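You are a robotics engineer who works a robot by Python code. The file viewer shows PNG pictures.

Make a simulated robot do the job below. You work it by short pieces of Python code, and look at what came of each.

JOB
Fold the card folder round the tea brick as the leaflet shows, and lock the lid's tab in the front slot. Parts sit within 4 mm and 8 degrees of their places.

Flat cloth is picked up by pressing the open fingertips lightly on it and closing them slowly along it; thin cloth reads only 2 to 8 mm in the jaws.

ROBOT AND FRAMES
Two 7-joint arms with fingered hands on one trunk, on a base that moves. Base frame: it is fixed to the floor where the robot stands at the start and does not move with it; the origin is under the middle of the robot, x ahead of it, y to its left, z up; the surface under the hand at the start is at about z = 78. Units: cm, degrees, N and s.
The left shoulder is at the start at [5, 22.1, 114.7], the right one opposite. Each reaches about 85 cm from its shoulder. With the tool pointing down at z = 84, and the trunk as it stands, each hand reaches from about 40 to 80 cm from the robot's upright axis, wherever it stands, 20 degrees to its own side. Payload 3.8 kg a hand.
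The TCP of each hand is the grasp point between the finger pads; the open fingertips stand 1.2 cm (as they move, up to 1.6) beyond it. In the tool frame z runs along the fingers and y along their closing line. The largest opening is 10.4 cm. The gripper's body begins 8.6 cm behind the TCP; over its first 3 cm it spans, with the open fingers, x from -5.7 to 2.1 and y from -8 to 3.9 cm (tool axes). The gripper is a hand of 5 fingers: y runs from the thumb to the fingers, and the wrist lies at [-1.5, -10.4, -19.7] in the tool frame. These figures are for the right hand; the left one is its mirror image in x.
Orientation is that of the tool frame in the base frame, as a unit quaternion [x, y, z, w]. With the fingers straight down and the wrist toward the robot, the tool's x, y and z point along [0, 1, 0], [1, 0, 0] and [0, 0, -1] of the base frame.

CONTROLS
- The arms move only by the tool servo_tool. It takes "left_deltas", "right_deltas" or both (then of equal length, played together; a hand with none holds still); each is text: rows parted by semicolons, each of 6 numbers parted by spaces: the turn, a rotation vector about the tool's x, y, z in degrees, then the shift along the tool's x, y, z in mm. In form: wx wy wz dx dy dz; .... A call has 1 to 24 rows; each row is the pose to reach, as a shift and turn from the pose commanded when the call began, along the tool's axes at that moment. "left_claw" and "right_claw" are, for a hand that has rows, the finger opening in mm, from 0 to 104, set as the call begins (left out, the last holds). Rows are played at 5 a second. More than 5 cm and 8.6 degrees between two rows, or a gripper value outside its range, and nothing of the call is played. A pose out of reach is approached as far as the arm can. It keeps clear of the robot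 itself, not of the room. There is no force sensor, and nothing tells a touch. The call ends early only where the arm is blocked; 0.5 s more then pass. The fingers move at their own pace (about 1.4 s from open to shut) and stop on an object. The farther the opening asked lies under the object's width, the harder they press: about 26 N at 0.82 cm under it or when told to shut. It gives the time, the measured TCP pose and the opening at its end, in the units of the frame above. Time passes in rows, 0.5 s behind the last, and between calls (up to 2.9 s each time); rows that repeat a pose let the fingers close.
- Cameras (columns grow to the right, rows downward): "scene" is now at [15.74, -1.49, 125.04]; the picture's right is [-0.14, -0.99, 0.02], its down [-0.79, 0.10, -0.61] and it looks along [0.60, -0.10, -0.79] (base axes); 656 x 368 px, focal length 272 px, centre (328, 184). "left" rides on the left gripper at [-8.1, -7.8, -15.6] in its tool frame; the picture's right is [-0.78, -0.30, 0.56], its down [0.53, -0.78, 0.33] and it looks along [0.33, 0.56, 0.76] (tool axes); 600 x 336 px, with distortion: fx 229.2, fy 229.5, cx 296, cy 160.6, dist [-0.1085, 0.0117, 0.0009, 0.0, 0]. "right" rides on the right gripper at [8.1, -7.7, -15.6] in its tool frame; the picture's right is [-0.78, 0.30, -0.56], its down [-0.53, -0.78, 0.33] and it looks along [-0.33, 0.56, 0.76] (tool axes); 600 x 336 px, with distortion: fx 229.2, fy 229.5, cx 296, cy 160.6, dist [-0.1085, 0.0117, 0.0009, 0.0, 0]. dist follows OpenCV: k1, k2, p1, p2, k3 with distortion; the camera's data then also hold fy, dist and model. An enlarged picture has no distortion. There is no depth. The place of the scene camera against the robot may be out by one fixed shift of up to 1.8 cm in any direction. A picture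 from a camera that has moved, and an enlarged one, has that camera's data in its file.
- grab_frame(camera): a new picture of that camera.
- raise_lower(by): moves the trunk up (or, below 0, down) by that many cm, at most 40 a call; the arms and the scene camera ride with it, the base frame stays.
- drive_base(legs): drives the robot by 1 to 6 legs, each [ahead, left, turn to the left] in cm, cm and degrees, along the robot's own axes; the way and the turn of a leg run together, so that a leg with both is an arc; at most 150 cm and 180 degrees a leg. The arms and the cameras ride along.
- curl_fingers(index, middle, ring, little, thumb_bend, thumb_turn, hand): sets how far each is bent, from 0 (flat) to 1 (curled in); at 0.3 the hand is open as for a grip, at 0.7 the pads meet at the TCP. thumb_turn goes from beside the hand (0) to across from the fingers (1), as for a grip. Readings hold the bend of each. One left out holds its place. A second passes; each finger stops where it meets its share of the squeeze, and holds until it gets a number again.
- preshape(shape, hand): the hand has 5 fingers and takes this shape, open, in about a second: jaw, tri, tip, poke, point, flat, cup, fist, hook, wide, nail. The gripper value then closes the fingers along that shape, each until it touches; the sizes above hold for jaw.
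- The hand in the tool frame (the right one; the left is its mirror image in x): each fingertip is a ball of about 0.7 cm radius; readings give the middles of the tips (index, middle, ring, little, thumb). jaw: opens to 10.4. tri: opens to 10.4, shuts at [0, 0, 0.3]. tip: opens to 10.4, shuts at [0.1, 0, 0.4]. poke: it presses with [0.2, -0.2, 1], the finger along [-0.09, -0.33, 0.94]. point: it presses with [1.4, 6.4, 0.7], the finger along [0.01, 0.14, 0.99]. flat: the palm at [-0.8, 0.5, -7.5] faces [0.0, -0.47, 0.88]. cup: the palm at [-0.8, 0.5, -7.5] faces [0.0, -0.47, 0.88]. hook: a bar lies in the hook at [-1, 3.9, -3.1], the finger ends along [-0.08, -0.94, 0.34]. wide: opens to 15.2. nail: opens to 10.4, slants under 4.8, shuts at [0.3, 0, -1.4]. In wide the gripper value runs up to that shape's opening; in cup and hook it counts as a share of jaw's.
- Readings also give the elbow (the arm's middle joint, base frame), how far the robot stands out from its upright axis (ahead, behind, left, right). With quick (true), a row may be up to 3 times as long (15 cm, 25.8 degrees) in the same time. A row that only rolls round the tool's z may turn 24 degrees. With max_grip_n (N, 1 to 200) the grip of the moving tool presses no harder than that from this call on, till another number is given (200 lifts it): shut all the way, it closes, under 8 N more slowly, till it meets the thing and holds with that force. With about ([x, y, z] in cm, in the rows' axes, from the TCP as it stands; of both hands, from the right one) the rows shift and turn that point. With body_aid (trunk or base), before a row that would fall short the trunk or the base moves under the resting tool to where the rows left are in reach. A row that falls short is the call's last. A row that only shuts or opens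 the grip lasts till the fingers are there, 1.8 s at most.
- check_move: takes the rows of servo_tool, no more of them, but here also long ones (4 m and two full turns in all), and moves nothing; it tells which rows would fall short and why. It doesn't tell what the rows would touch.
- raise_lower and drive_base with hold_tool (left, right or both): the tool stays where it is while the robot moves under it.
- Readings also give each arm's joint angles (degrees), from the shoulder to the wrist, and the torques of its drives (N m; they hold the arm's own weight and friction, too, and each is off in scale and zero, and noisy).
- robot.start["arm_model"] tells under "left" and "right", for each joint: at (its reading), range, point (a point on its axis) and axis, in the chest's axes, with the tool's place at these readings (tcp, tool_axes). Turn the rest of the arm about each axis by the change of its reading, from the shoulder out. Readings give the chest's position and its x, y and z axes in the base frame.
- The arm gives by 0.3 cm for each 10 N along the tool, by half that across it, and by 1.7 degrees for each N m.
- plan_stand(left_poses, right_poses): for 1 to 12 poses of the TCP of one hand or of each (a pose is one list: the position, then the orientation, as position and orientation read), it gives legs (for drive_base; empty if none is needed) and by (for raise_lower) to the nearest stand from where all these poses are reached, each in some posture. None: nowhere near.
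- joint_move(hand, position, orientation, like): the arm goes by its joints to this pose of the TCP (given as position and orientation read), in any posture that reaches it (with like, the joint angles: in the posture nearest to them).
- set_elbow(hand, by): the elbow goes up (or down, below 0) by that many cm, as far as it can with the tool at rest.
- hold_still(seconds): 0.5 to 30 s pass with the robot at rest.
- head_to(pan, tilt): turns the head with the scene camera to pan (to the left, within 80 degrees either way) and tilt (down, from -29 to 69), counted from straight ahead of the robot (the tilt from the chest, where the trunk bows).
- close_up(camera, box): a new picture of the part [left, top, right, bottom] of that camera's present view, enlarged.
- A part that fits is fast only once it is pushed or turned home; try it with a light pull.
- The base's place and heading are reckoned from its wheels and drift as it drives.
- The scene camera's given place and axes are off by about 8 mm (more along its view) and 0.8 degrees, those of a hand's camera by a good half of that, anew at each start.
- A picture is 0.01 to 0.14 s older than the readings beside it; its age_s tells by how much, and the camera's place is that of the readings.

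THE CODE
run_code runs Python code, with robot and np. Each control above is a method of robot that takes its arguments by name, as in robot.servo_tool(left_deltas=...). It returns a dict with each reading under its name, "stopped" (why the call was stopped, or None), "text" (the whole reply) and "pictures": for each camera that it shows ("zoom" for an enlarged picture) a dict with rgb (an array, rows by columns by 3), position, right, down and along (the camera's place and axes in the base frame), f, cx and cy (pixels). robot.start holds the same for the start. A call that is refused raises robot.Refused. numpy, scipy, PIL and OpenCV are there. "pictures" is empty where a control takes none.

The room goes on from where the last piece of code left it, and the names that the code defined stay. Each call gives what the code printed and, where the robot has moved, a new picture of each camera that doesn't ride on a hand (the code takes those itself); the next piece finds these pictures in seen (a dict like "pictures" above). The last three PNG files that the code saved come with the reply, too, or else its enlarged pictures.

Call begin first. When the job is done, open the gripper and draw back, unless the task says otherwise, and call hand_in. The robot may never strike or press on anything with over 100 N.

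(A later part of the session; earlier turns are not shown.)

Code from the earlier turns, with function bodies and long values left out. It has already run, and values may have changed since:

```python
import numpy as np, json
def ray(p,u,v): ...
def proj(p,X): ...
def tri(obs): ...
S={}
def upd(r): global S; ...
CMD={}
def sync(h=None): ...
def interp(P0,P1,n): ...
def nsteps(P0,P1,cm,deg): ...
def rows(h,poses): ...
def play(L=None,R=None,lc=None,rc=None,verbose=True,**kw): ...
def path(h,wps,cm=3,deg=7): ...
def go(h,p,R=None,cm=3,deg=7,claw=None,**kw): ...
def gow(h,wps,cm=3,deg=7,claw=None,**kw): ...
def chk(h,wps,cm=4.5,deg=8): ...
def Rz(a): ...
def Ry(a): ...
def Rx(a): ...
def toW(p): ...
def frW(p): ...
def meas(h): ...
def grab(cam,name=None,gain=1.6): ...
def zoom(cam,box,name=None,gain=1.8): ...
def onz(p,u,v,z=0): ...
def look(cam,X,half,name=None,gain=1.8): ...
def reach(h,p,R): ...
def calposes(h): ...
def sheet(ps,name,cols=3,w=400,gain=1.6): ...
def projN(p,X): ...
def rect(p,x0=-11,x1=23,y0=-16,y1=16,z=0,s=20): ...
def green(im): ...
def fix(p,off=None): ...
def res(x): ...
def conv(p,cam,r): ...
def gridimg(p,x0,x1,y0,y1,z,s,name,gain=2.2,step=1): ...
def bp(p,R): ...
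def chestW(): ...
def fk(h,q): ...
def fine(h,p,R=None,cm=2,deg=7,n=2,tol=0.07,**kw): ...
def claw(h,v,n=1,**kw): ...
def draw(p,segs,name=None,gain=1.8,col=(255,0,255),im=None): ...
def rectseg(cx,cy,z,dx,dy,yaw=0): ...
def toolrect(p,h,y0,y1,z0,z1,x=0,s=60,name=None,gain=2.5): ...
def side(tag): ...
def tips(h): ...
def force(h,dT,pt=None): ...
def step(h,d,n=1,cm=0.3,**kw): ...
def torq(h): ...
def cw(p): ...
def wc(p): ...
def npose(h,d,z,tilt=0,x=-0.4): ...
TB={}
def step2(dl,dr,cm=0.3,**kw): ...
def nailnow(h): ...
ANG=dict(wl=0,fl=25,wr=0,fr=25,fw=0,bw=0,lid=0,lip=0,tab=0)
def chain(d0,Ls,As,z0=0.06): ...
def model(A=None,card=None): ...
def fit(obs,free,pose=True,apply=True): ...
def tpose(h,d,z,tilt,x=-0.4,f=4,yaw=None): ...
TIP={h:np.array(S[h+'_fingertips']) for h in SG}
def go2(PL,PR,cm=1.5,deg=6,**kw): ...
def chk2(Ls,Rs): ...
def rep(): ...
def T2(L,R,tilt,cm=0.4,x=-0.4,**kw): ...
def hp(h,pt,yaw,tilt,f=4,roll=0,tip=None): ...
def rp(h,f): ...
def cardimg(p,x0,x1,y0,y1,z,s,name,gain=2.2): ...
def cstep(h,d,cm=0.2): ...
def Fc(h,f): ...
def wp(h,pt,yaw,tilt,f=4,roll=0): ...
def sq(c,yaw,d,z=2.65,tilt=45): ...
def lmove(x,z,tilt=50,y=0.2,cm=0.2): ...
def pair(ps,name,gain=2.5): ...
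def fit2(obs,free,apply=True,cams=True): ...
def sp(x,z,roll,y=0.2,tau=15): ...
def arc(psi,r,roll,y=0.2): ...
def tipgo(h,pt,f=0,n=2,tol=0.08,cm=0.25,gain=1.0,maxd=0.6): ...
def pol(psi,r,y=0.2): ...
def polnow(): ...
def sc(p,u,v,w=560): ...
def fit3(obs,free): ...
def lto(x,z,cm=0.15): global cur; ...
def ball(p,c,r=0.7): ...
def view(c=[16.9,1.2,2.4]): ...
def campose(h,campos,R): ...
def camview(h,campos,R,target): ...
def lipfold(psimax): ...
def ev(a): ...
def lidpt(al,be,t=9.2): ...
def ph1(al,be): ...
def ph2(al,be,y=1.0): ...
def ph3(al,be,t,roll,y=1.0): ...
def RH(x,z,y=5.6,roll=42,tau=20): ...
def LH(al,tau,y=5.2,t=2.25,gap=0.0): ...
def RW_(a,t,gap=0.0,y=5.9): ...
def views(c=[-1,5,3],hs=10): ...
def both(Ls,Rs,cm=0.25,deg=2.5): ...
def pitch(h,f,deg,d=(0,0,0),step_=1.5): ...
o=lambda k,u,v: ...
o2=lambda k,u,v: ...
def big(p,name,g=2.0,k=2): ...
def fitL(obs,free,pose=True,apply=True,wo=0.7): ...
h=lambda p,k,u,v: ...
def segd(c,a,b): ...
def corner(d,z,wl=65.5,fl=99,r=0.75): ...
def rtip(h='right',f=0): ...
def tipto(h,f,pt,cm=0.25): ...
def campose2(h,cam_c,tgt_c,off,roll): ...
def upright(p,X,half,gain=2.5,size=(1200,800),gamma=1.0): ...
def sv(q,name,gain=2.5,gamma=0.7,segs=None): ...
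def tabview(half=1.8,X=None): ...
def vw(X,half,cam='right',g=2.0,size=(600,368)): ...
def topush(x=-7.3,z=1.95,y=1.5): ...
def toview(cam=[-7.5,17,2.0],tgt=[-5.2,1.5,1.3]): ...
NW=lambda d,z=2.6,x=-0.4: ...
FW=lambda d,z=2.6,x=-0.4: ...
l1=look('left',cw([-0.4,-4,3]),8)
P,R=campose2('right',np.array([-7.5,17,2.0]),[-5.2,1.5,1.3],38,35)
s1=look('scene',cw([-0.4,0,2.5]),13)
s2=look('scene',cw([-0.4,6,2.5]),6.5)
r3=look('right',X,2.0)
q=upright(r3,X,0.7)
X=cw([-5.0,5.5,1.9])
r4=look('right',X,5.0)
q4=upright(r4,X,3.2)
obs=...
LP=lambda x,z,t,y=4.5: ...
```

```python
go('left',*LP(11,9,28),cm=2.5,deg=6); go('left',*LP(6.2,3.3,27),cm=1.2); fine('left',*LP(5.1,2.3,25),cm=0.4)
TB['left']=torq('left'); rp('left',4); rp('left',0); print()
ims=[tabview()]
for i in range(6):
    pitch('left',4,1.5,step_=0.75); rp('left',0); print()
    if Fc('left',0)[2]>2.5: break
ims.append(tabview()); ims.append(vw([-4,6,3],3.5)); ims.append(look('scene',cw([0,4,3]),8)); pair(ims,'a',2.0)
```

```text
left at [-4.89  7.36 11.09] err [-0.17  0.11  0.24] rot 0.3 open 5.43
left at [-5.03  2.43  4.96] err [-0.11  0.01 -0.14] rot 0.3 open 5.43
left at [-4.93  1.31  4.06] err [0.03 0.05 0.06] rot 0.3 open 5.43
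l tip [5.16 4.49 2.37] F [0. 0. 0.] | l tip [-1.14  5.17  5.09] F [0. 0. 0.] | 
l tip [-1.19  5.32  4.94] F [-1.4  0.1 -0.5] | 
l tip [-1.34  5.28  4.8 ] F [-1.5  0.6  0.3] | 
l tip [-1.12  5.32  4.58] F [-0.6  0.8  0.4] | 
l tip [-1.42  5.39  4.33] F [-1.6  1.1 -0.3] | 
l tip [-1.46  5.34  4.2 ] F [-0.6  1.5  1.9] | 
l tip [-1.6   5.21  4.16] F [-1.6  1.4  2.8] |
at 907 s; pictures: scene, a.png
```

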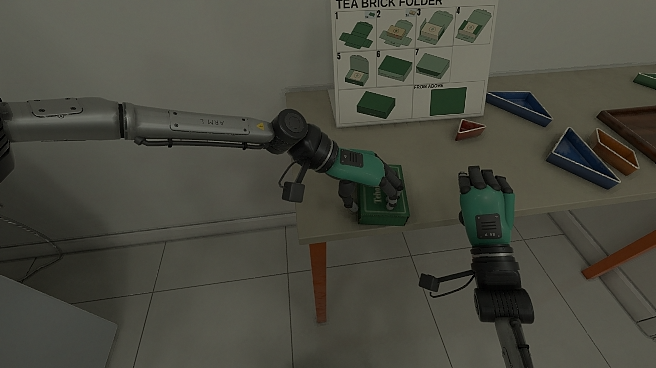

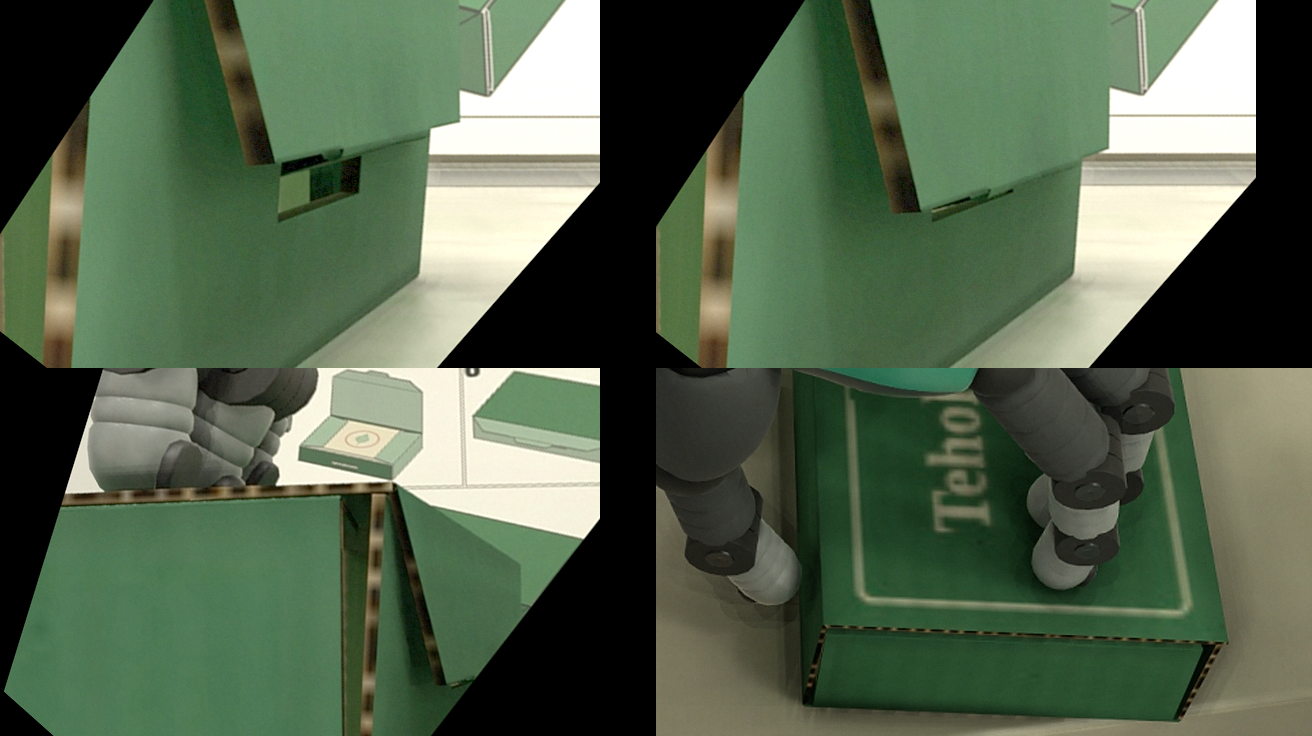

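```python
def seat():
    topush(x=-6.8,y=0.5); TB['right']=torq('right'); f0=np.array(S['right_fingertips'][0])
    for x in (-6.1,-5.9,-5.75,-5.62,-5.5):
        tipto('right',0,[x,0.5,1.95],0.08); rp('right',0); df=np.array(S['right_fingertips'][0])-f0; print('defl',np.round(df,2))
        if Fc('right',0)[0]<-3.5 or np.linalg.norm(df)>0.35: break
    ims=[look('right',cw([-5.3,4.5,2.3]),4)]
    for i in range(3): pitch('left',4,-2.5,step_=0.8); rp('left',0); rp('right',0); print()
    ims.append(look('right',cw([-5.3,4.5,2.3]),4))
    cstep('right',[-0.5,0,0],0.1); cstep('right',[-0.7,0,0],0.3)
    toview(); ims.append(tabview()); ims.append(vw([-4,6,3],3.5)); pair(ims,'b',2.2)
    X=cw([-5.05,1.7,1.55]); r3=look('right',X,2.0); q=upright(r3,X,0.7); sv(q,'a',4,0.5)
seat()
```

```text
right at [-1.38 -8.2   1.9 ] err [-0.1 -0.  -0.1] rot 0.4 open 0.0
r tip [-6.25  0.6   1.95] F [ 0.3 -1.  -0.4] | defl [0. 0. 0.]
r tip [-6.21  0.25  1.82] F [-0.6  1.3  0.6] | defl [-0.05  0.4   0.21]
l tip [-1.48  5.25  4.36] F [-1.7  0.9 -0.3] | r tip [-6.23  0.63  1.85] F [-0.9  1.   0.9] | 
l tip [-1.3   5.25  4.58] F [-2.   1.2  0.3] | r tip [-6.23  0.63  1.84] F [-2.2  3.3  1.9] | 
l tip [-1.07  5.29  5.1 ] F [-0.7  0.   0.3] | r tip [-6.22  0.61  1.81] F [-0.4  0.2  0.4] |
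at 928 s; pictures: scene, b.png, a.png
```

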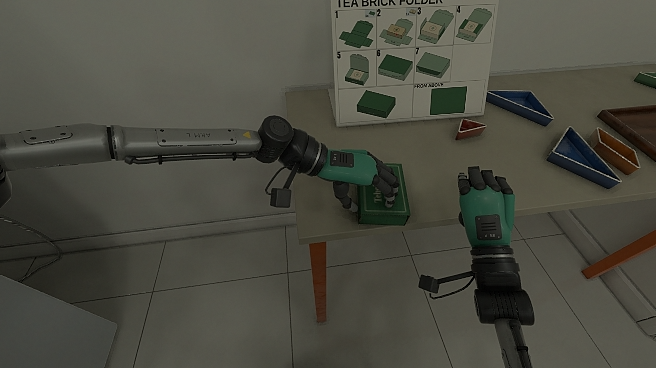

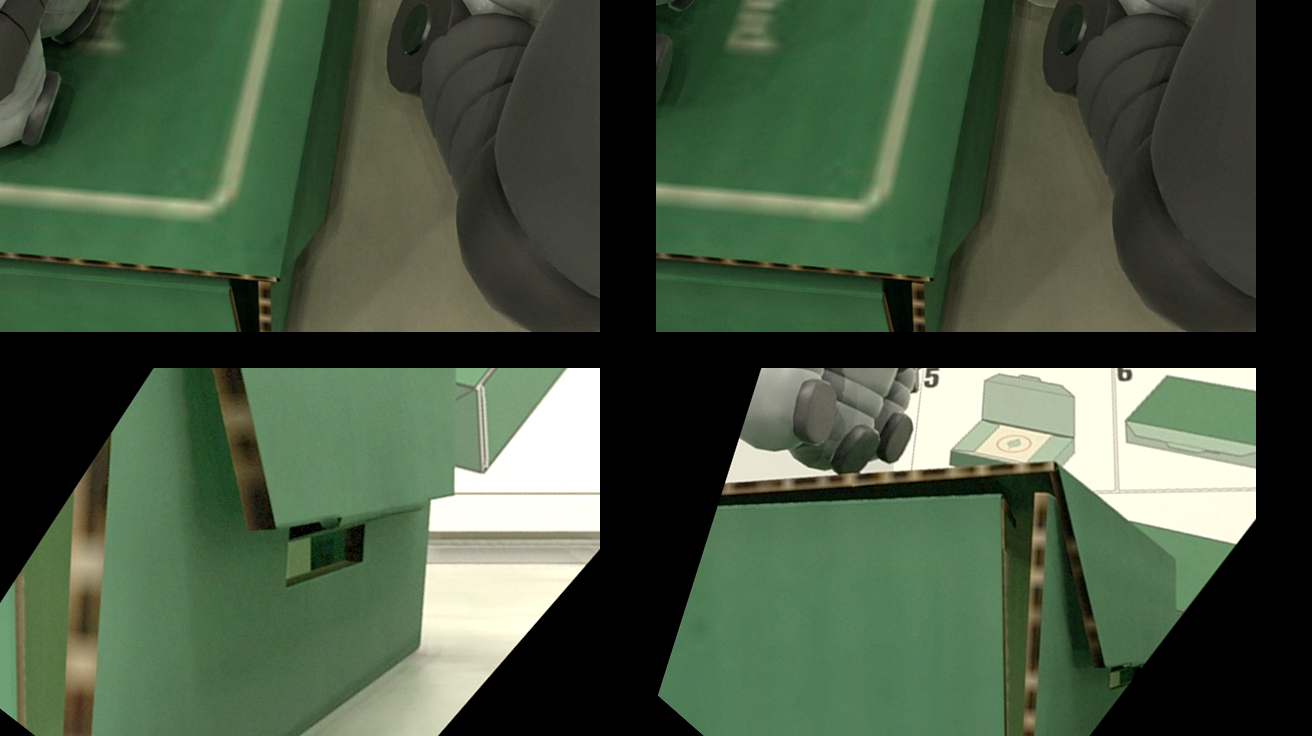

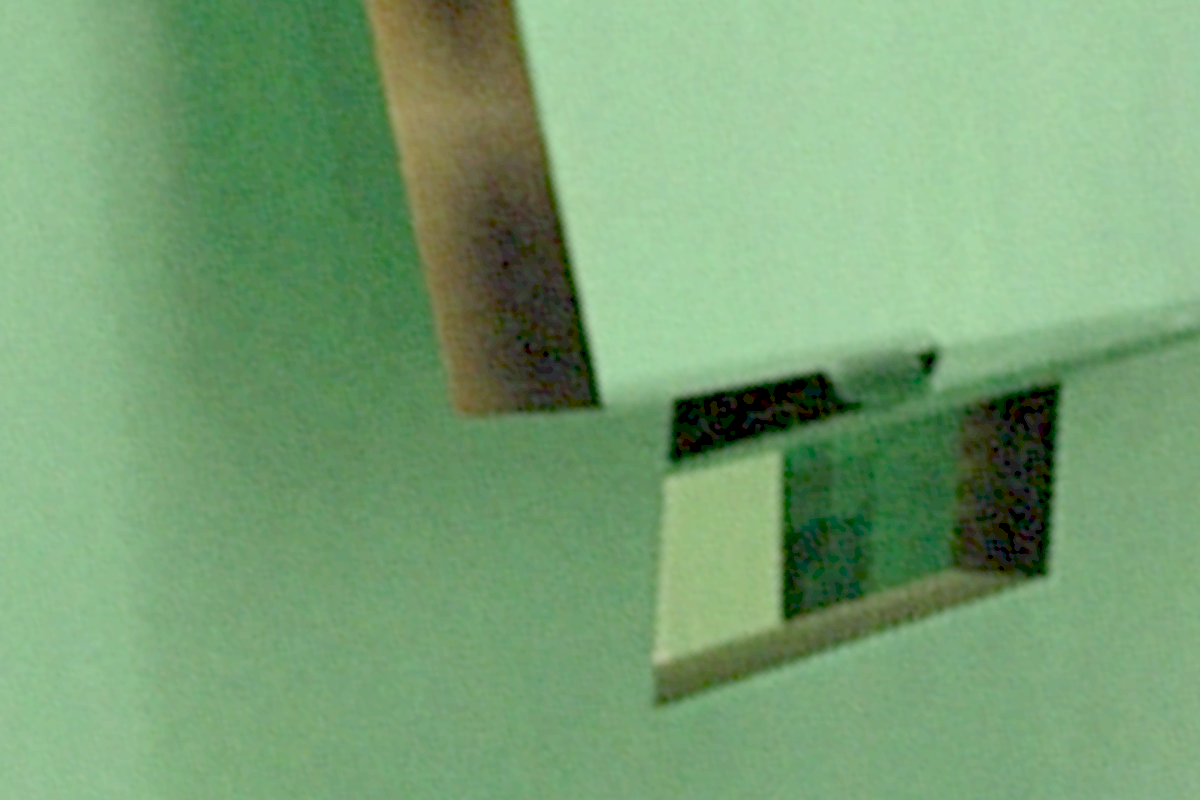

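```python
pitch('left',4,5.5,step_=1); rp('left',0); print()
topush(x=-6.6,z=1.55,y=6.35); TB['right']=torq('right')
ims=[look('scene',cw([-4.5,6.8,2]),3.5)]
for x in (-5.9,-5.75,-5.6,-5.48):
    tipto('right',0,[x,6.35,1.55],0.08); rp('right',0); rp('left',4); print()
    if Fc('right',0)[0]<-4.5: break
    ims.append(look('scene',cw([-4.5,6.8,2]),3.5))
ims.append(look('right',cw([-5,6,2.5]),3.5))
pair(ims,'a',2.2)
```

```text
l tip [-1.38  5.31  4.42] F [-0.6  1.6  1.9] | 
right at [-7.14 -7.92  1.64] err [-0.03 -0.16  0.04] rot 0.5 open 0.0
r tip [-6.14  6.25  1.56] F [ 0.4 -0.1 -0.5] | l tip [5.23 4.64 2.45] F [-0.6  1.4  0.7] | 
r tip [-5.99  6.41  1.52] F [ 0.4 -0.6 -0.8] | l tip [5.23 4.64 2.45] F [-1.4  1.4  0.8] | 
r tip [-6.    6.27  1.59] F [ 0.6 -0.3 -0.6] | l tip [5.23 4.64 2.45] F [-1.2  1.4  0.7] | 
r tip [-5.74  6.21  1.56] F [-0.3  0.3 -0.1] | l tip [5.22 4.64 2.45] F [-0.2  1.1  1. ] |
at 940 s; pictures: scene, a.png
```

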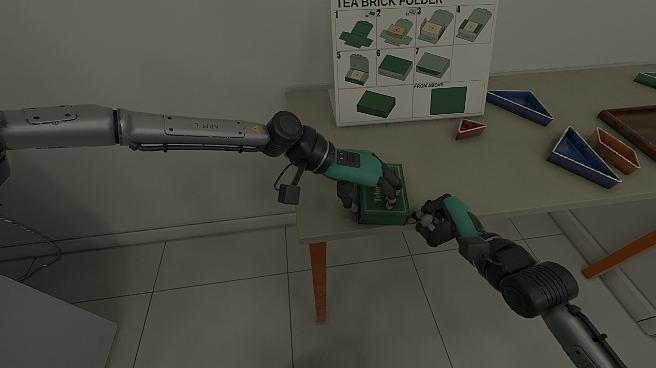

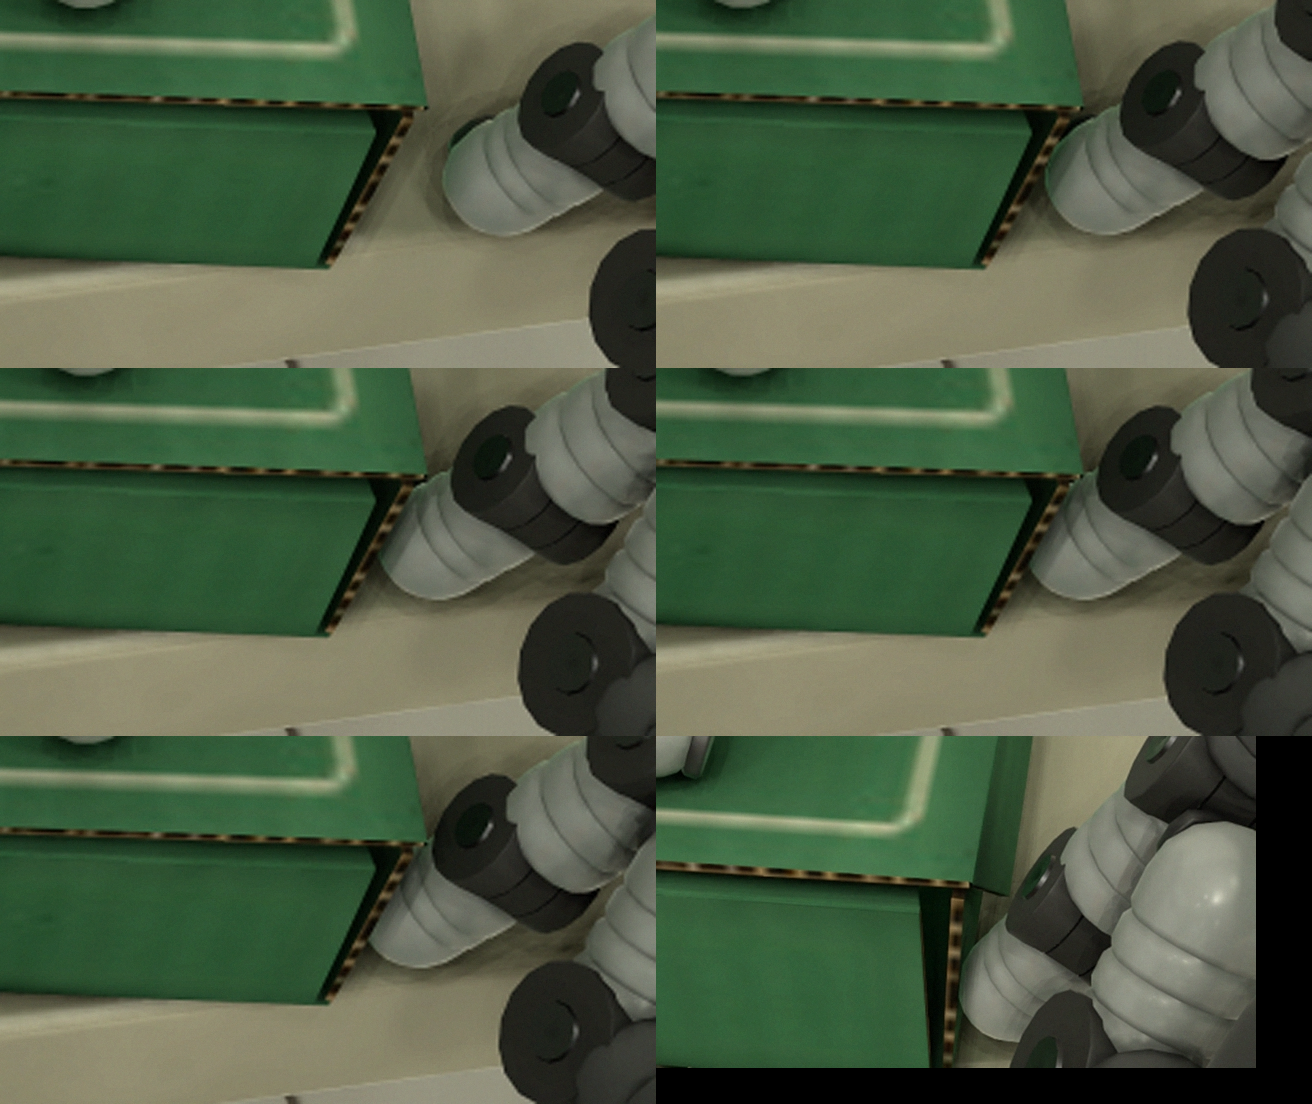

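```python
print(S['right_fingertips'][0],TIP['right'][0],wc(meas('right')[0])-wc(CMD['right'][0]))
ims=[]
for i in range(3):
    cstep('right',[0.12,0,0],0.06); rp('right',0); rp('left',4); print()
    ims.append(look('scene',cw([-4.5,6.8,2]),3.5))
    if Fc('right',0)[0]<-4: break
ims.append(look('right',cw([-5,6,2.5]),3.5))
pair(ims,'a',2.2)
```

```text
[0.28, 0.0, 0.31] [ 0.31 -0.04  0.31] [-0.23 -0.1   0.02]
r tip [-5.64  6.22  1.46] F [-0.1 -0.1 -0.7] | l tip [5.22 4.65 2.45] F [-0.4  1.3  1.3] | 
r tip [-5.61  6.46  1.55] F [-0.2 -1.  -1.2] | l tip [5.22 4.64 2.45] F [-1.2  1.5 -0. ] | 
r tip [-5.5   6.43  1.58] F [-1.2  0.6 -0.1] | l tip [5.22 4.66 2.45] F [-1.3  1.2  0.1] |
at 942 s; pictures: scene, a.png
```

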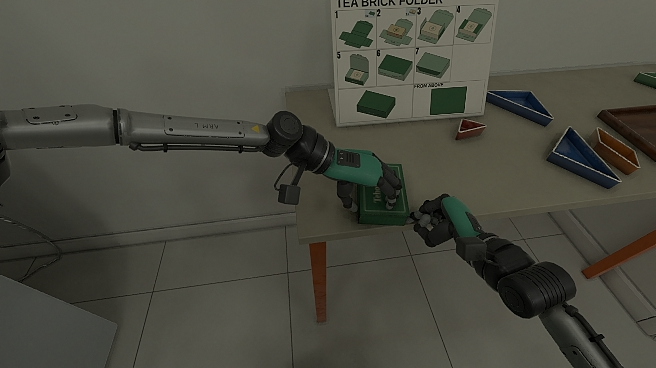

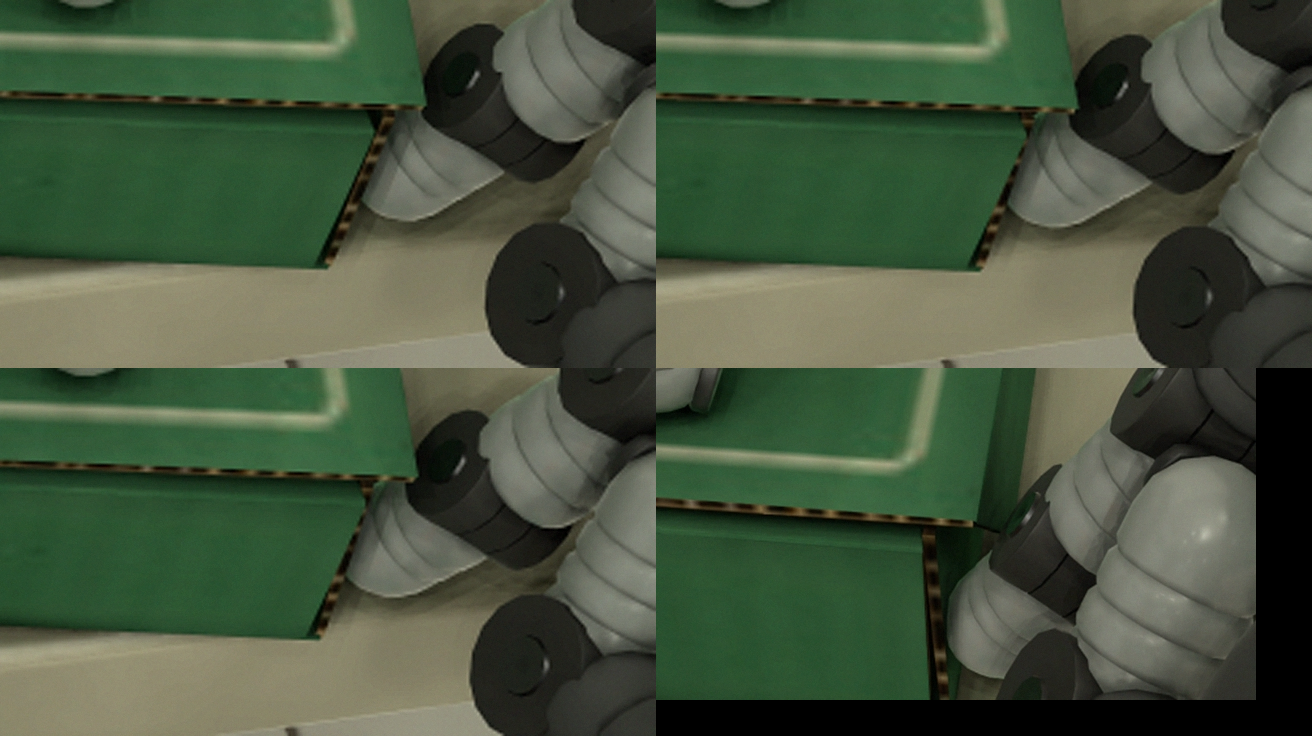

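```python
pitch('left',4,2.5,step_=0.8); rp('left',0); print()
cstep('right',[-0.6,0,0],0.1); cstep('right',[-1.2,0,0.3],0.4); sync('right')
ims=[look('scene',cw([-4.5,6.8,2]),3.5)]
toview(); ims.append(tabview()); ims.append(vw([-4.5,6,2.3],3.5)); rp('left',0); pair(ims,'a',2.2)
```

```text
l tip [-1.46  5.33  4.29] F [-1.7  0.8  4. ] | 
l tip [-1.62  5.16  4.26] F [-1.7  1.1  4.2] |
at 953 s; pictures: scene, a.png
```

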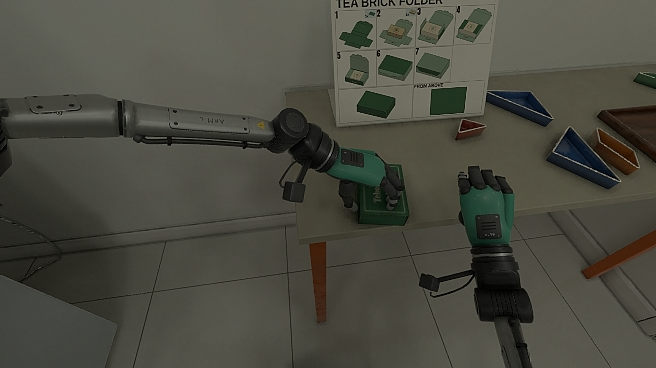

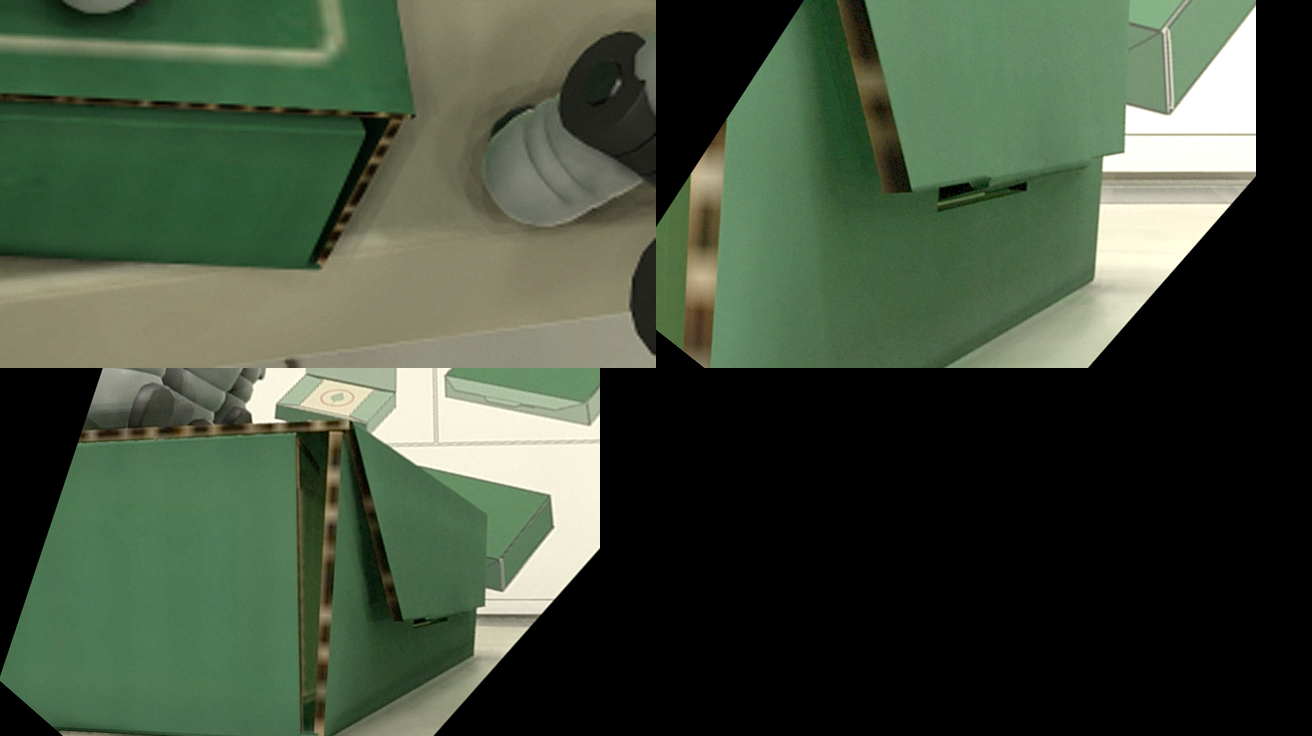

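```python
print(chk('right',[RH(-13,8,-3,38,20),RH(-6.3,1.4,-6.4,38,20)])['text'][:100])
topush(x=-6.5,z=1.4,y=-6.5); TB['right']=torq('right'); rp('right',0); print()
def mtip(): return wc(tips('right')[0])
def pics(): return [look('scene',cw([-4.5,6.8,2]),3.0), look('right',cw([-5.3,-5,2]),3.5)]
ims=pics()
cstep('right',[0.5,0,0],0.12); rp('right',0); print()
ims+=pics(); pair(ims,'a',2.2)
```

```text
every row is in reach
right fingertips at the last pose, as now bent (base frame): [[57.0, 2.2, 79.3
right at [ 5.88 -8.17  1.31] err [ 0.15  0.01 -0.14] rot 0.4 open 0.0
r tip [-6.58 -6.67  1.22] F [0. 0. 0.] | 
r tip [-6.2  -6.64  1.27] F [ 1.1 -2.4 -0.9] |
at 960 s; pictures: scene, a.png
```

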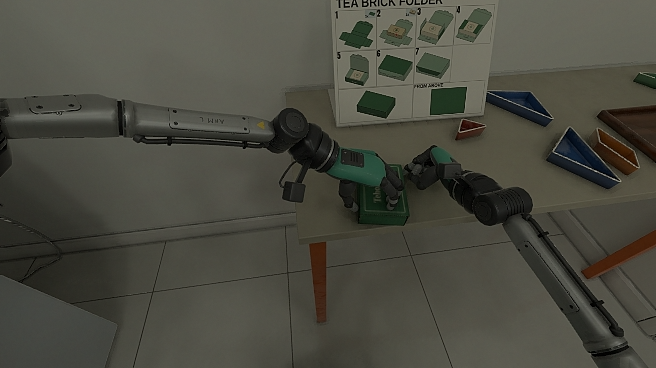

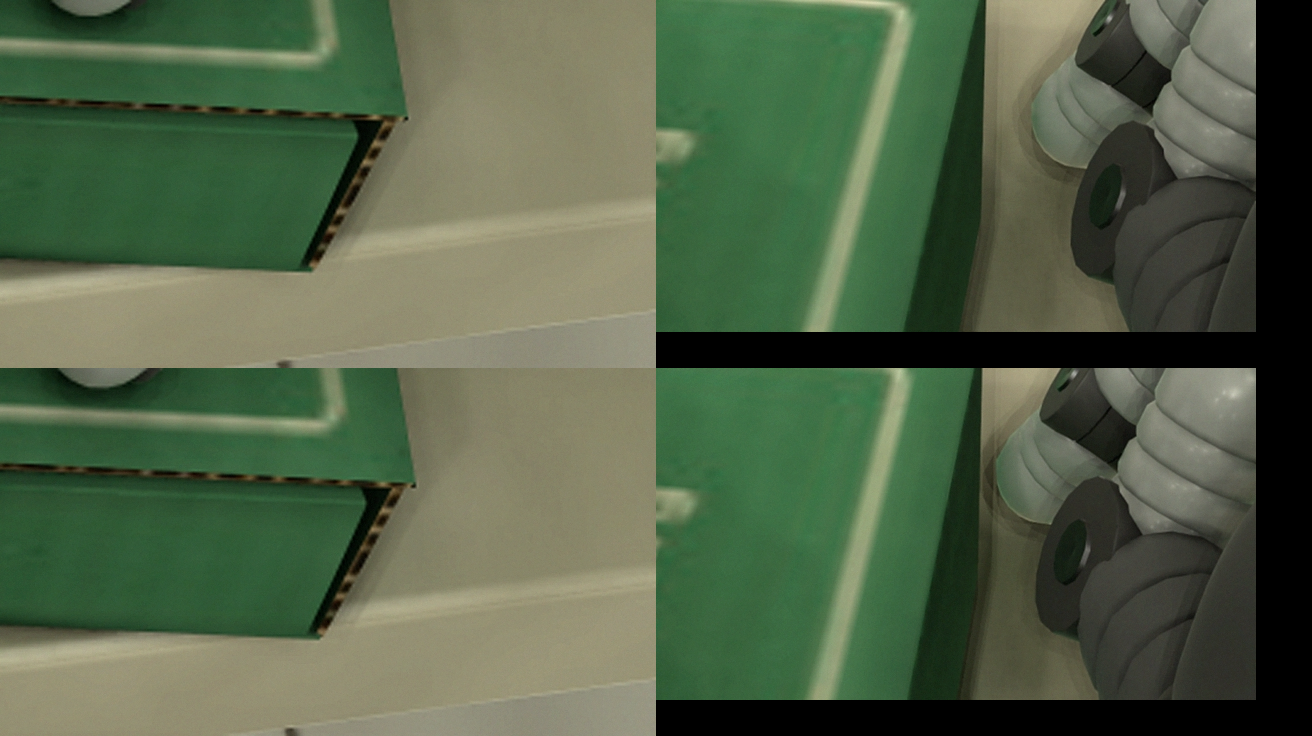

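```python
Pz=RH(-6.6,1.45,-6.45,44,3); print(np.round([wc(Pz[0]+Pz[1].apply(t)) for t in TIP['right']],1).tolist(), chk('right',[Pz])['text'][:60])
go('right',*RH(-7.2,2.0,-6.45,38,20),cm=0.4,verbose=False); go('right',*RH(-7.2,2.0,-6.45,44,3),cm=0.5,deg=3,verbose=False)
fine('right',*RH(-6.3,1.45,-6.45,44,3),cm=0.3); TB['right']=torq('right'); rp('right',0); print()
ims=[]
for i in range(3):
    cstep('right',[0.25 if i<1 else 0.15,0,0],0.08); rp('right',0); print(); ims+=pics()
pair(ims,'a',2.2)
```

```text
[[-6.6, -6.5, 1.4], [-11.1, -5.8, 4.2], [-12.6, -5.5, 3.7], [-13.9, -5.4, 3.2], [-9.4, -6.0, 4.9]] every row is in reach
right fingertips at the last pose, as 
right at [ 5.72 -8.05  1.47] err [-0.06 -0.06  0.01] rot 0.4 open 0.0
r tip [-6.45 -6.42  1.41] F [0. 0. 0.] | 
r tip [-6.12 -6.36  1.44] F [-0.9  1.1  0.3] | 
r tip [-5.88 -6.45  1.24] F [-0.4  0.3 -0.3] | 
r tip [-5.74 -6.48  1.25] F [-0.9  0.2 -0.3] |
at 967 s; pictures: scene, a.png
```

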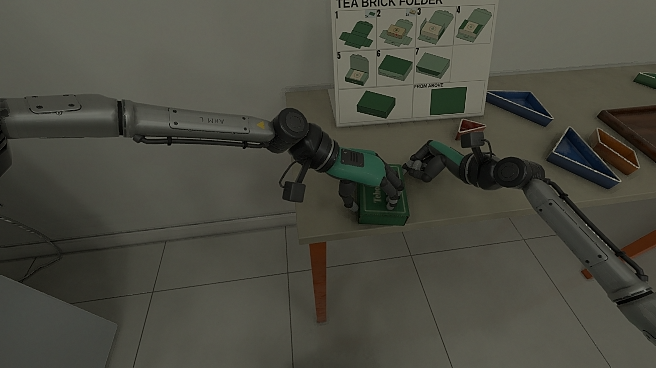

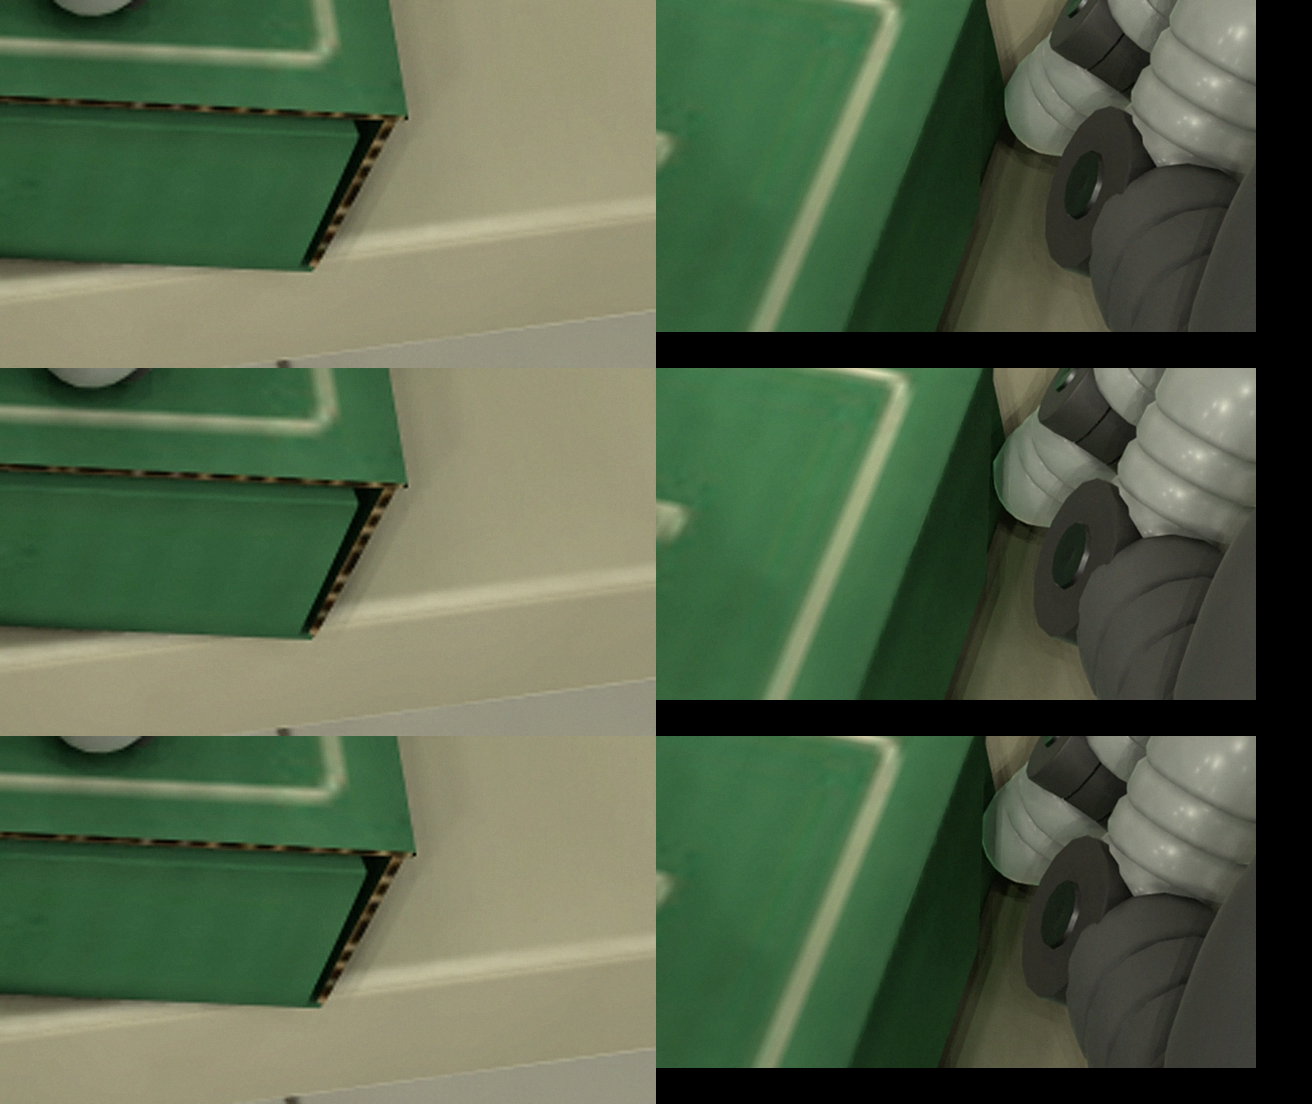

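```python
nrm=np.array([0,0.747,0.665]); ims=[]
cstep('right',[0,0.65,0.0],0.15); rp('right',0); print()
cstep('right',[0.15,0,0],0.06); rp('right',0); print(); ims+=pics()
cstep('right',nrm*0.2,0.06); rp('right',0); print(); ims+=pics()
cstep('right',nrm*0.15,0.06); rp('right',0); rp('left',0); print(); ims+=pics()
pair(ims,'a',2.2)
```

```text
r tip [-5.74 -6.25  1.31] F [-1.  -4.1  0.7] | 
r tip [-5.65 -6.23  1.33] F [-1.8 -3.9  0.5] | 
r tip [-5.67 -5.5   1.4 ] F [-2.  -3.5 -2.1] | 
r tip [-5.7  -5.38  1.46] F [-0.3 -3.2 -2.3] | l tip [-1.57  5.4   4.24] F [-1.4  3.1  4.4] |
at 972 s; pictures: scene, a.png
```

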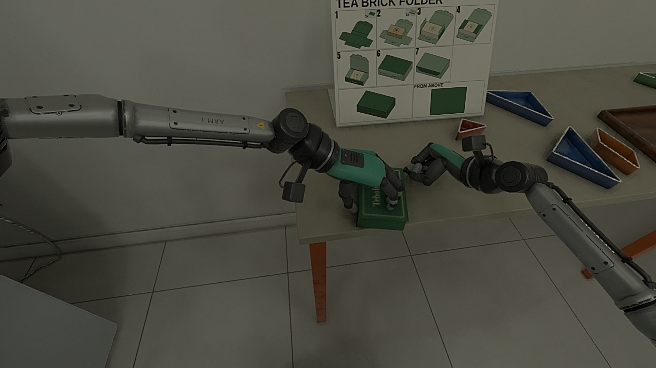

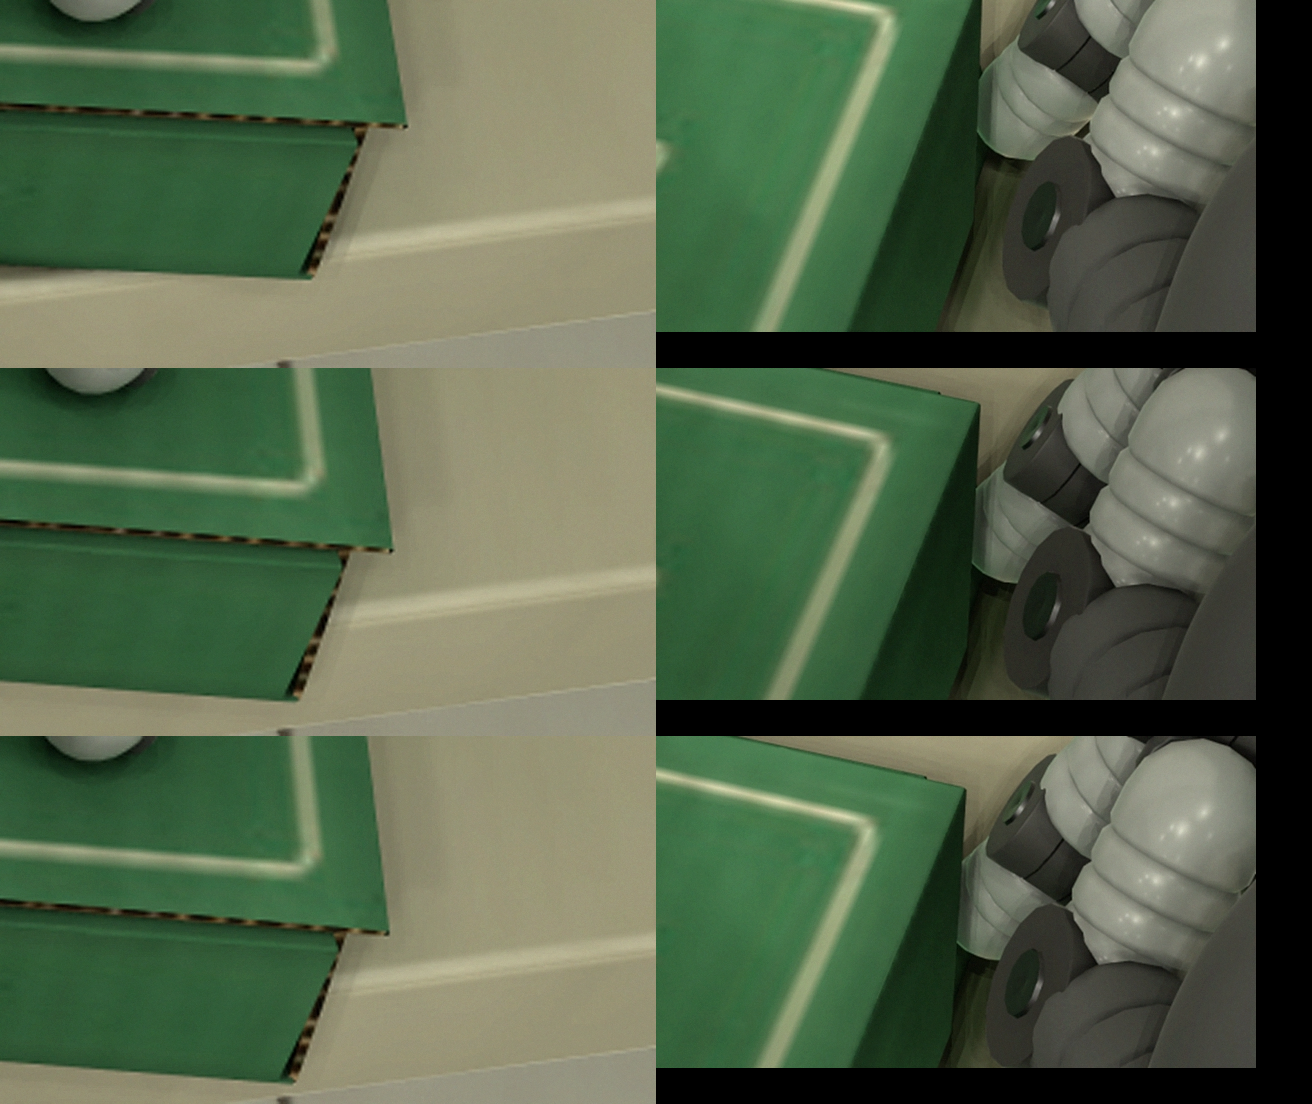

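```python
cstep('right',[-0.15,-0.1,0],0.06); cstep('right',[-0.7,0,0],0.15); rp('right',0); rp('left',0); rp('left',4)
s1=look('scene',cw([-0.4,1,2.5]),13); big(s1,'a'); s2=look('scene',cw([-0.4,7,2.5]),6.5); big(s2,'b'); r1=look('right',cw([-4.5,-4,2.5]),5); big(r1,'c')
```

```text
r tip [-6.54 -5.65  1.62] F [ 0.3 -0.1 -0.5] | l tip [-1.57  5.39  4.23] F [-1.1  2.4  4.1] | l tip [5.2  4.77 2.56] F [-1.5  2.4  4.2] |
at 974 s; pictures: scene, a.png, b.png, c.png
```

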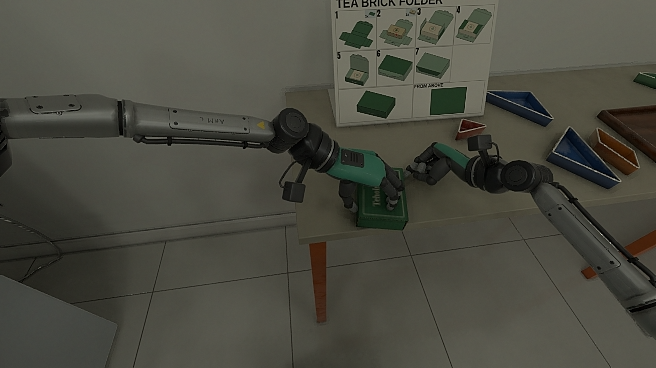

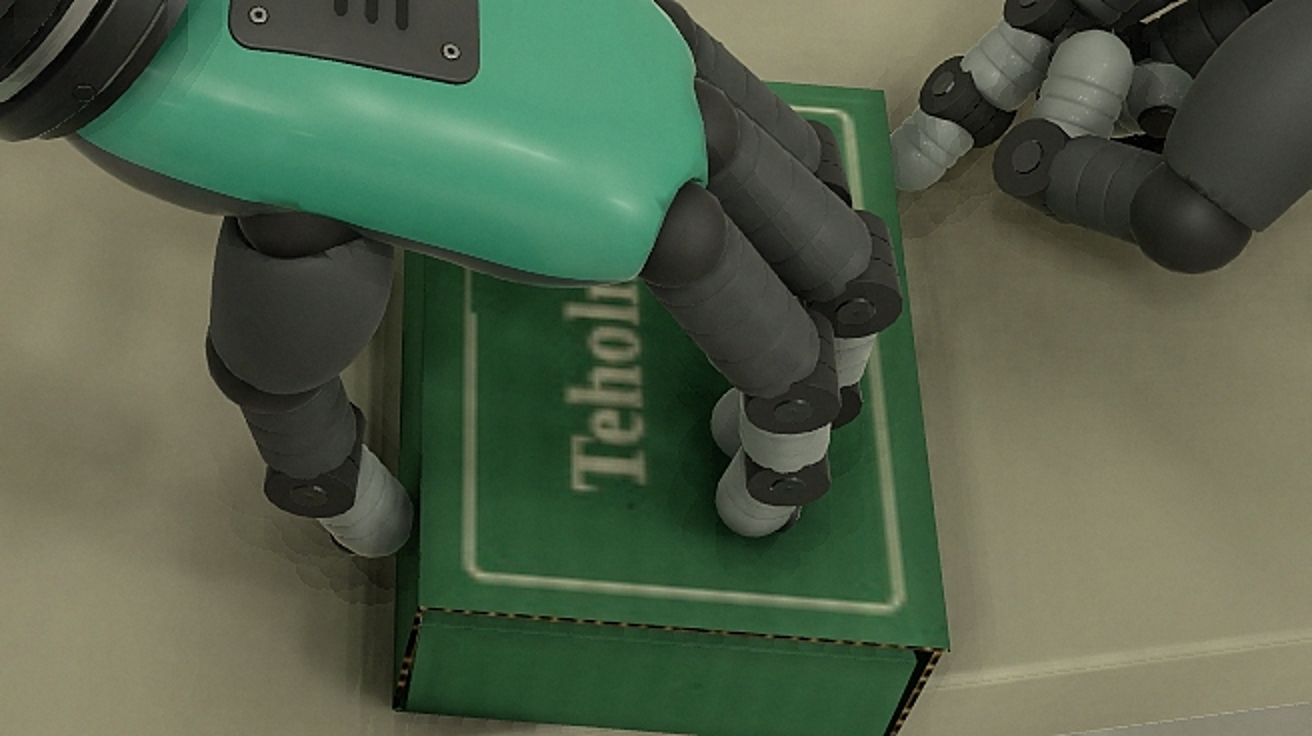

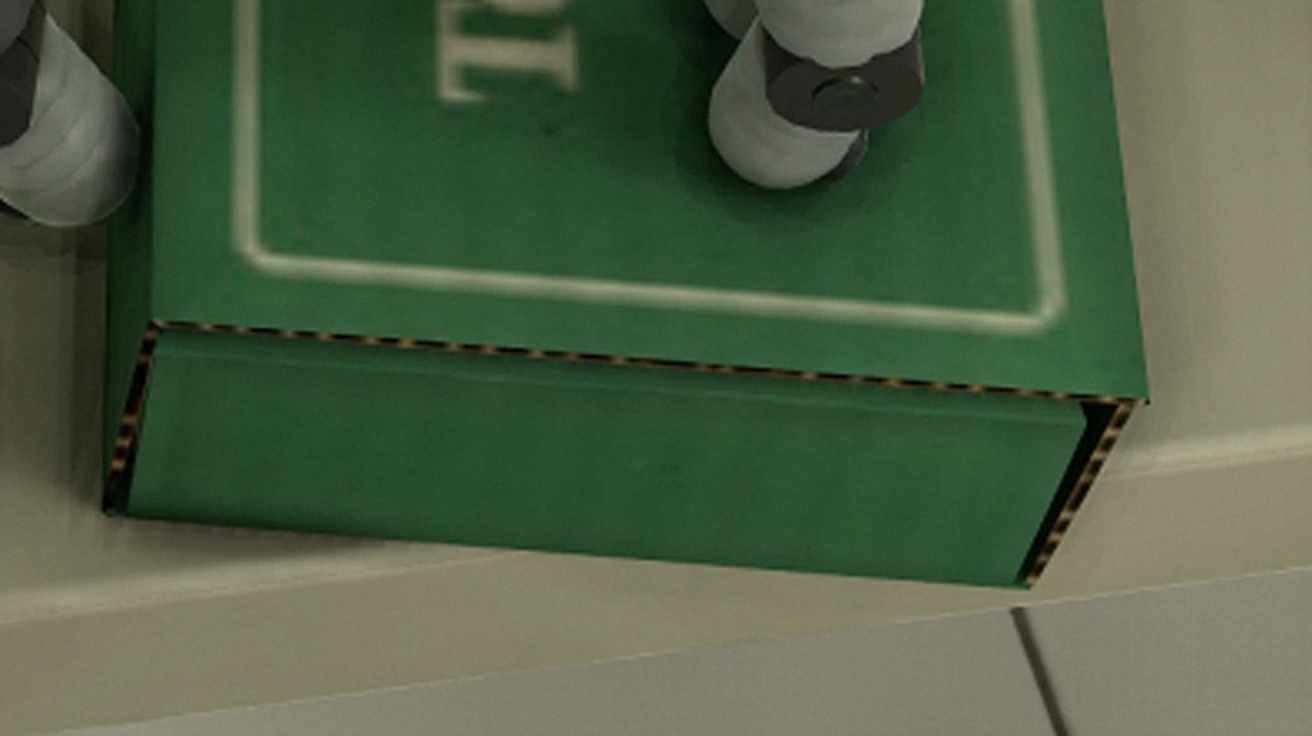

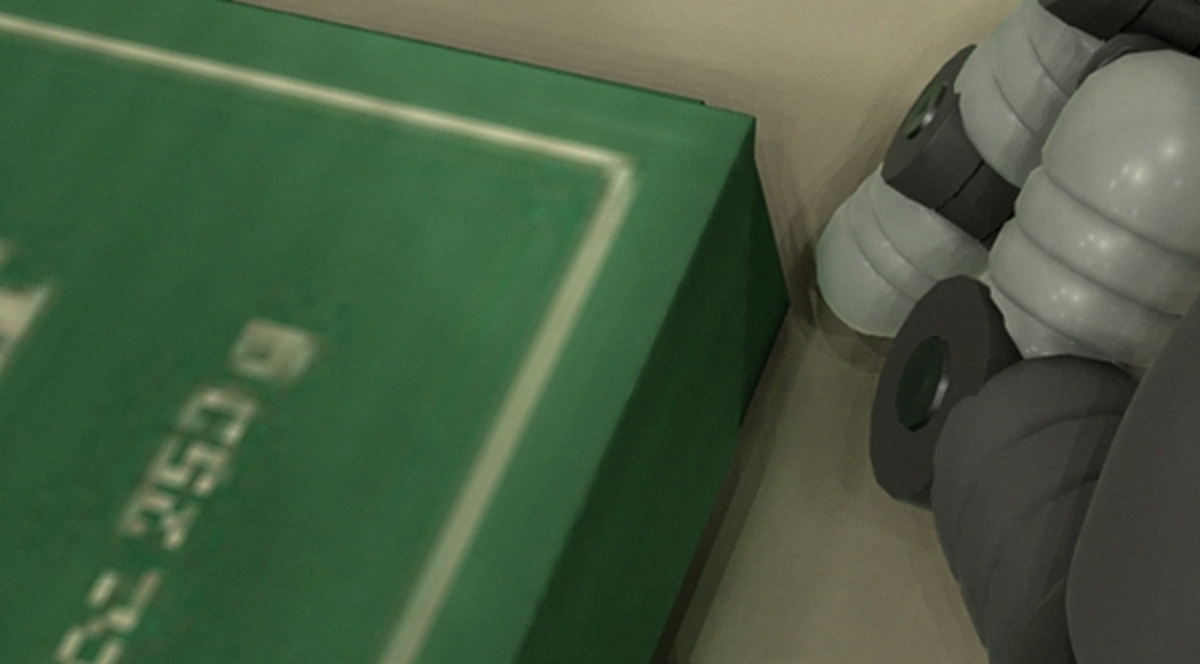

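```python
obs=[h(s1,'Br2',883,91),h(s1,'Bl1',418,609),h(s1,'Bl2',948,650),h(s1,'Bl0',394,709),
 h(s2,'Bl0',106,513),h(s2,'Bl1',153,324),h(s2,'Bl2',1148,402),h(s2,'lb0',127,517),h(s2,'lf1',1086,424),h(s2,'lf0',1016,586),h(s2,('fl0','fwl'),1124,410),h(s2,'fl0',1031,585),
 h(r1,'Br2',752,118),h(r1,'Br3',738,447),h(r1,'fr0',787,305),h(r1,('Br3','Bl3'),655,660),h(r1,'rf1',704,102)]
fitL(obs,['wl','wr','fw','bw','lid','lip'])
K,segs=model(); print({k:np.round(wc(K[k]),2) for k in ['fwr','Br2','Br3','Br6']}); rp('right',0); print(rtip())
pair([draw(r1,segs+[[tips('right')[0]]]),draw(s2,segs)],'a')
```

```text
card [array([-1.3 , -0.82,  0.  ]), np.float64(85.00879072619375)] {'wl': 87.4, 'wr': 87.2, 'fw': 86.9, 'bw': 92.2, 'lid': 87.7, 'lip': 84.2} off [-0.04 -0.03  0.01 -0.03  0.02  0.02] 
res [-0.01  0.01  0.04 -0.01 -0.03 -0.    0.03  0.02  0.06  0.    0.05 -0.02 -0.01 -0.02  0.   -0.02 -0.01  0.   -0.07  0.02  0.   -0.03  0.05 -0.02
 -0.    0.02 -0.   -0.   -0.    0.02  0.02  0.01]
{'fwr': array([-5.05, -6.76,  3.35]), 'Br2': array([-5.22, -6.74,  3.53]), 'Br3': array([-5.45, -4.78,  1.31]), 'Br6': array([-4.71, -1.3 ,  1.06])}
r tip [-6.37 -6.85  1.62] F [ 0.3 -0.  -0.5] | [-6.28 -6.83  1.68]
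at 974 s; pictures: a.png
```

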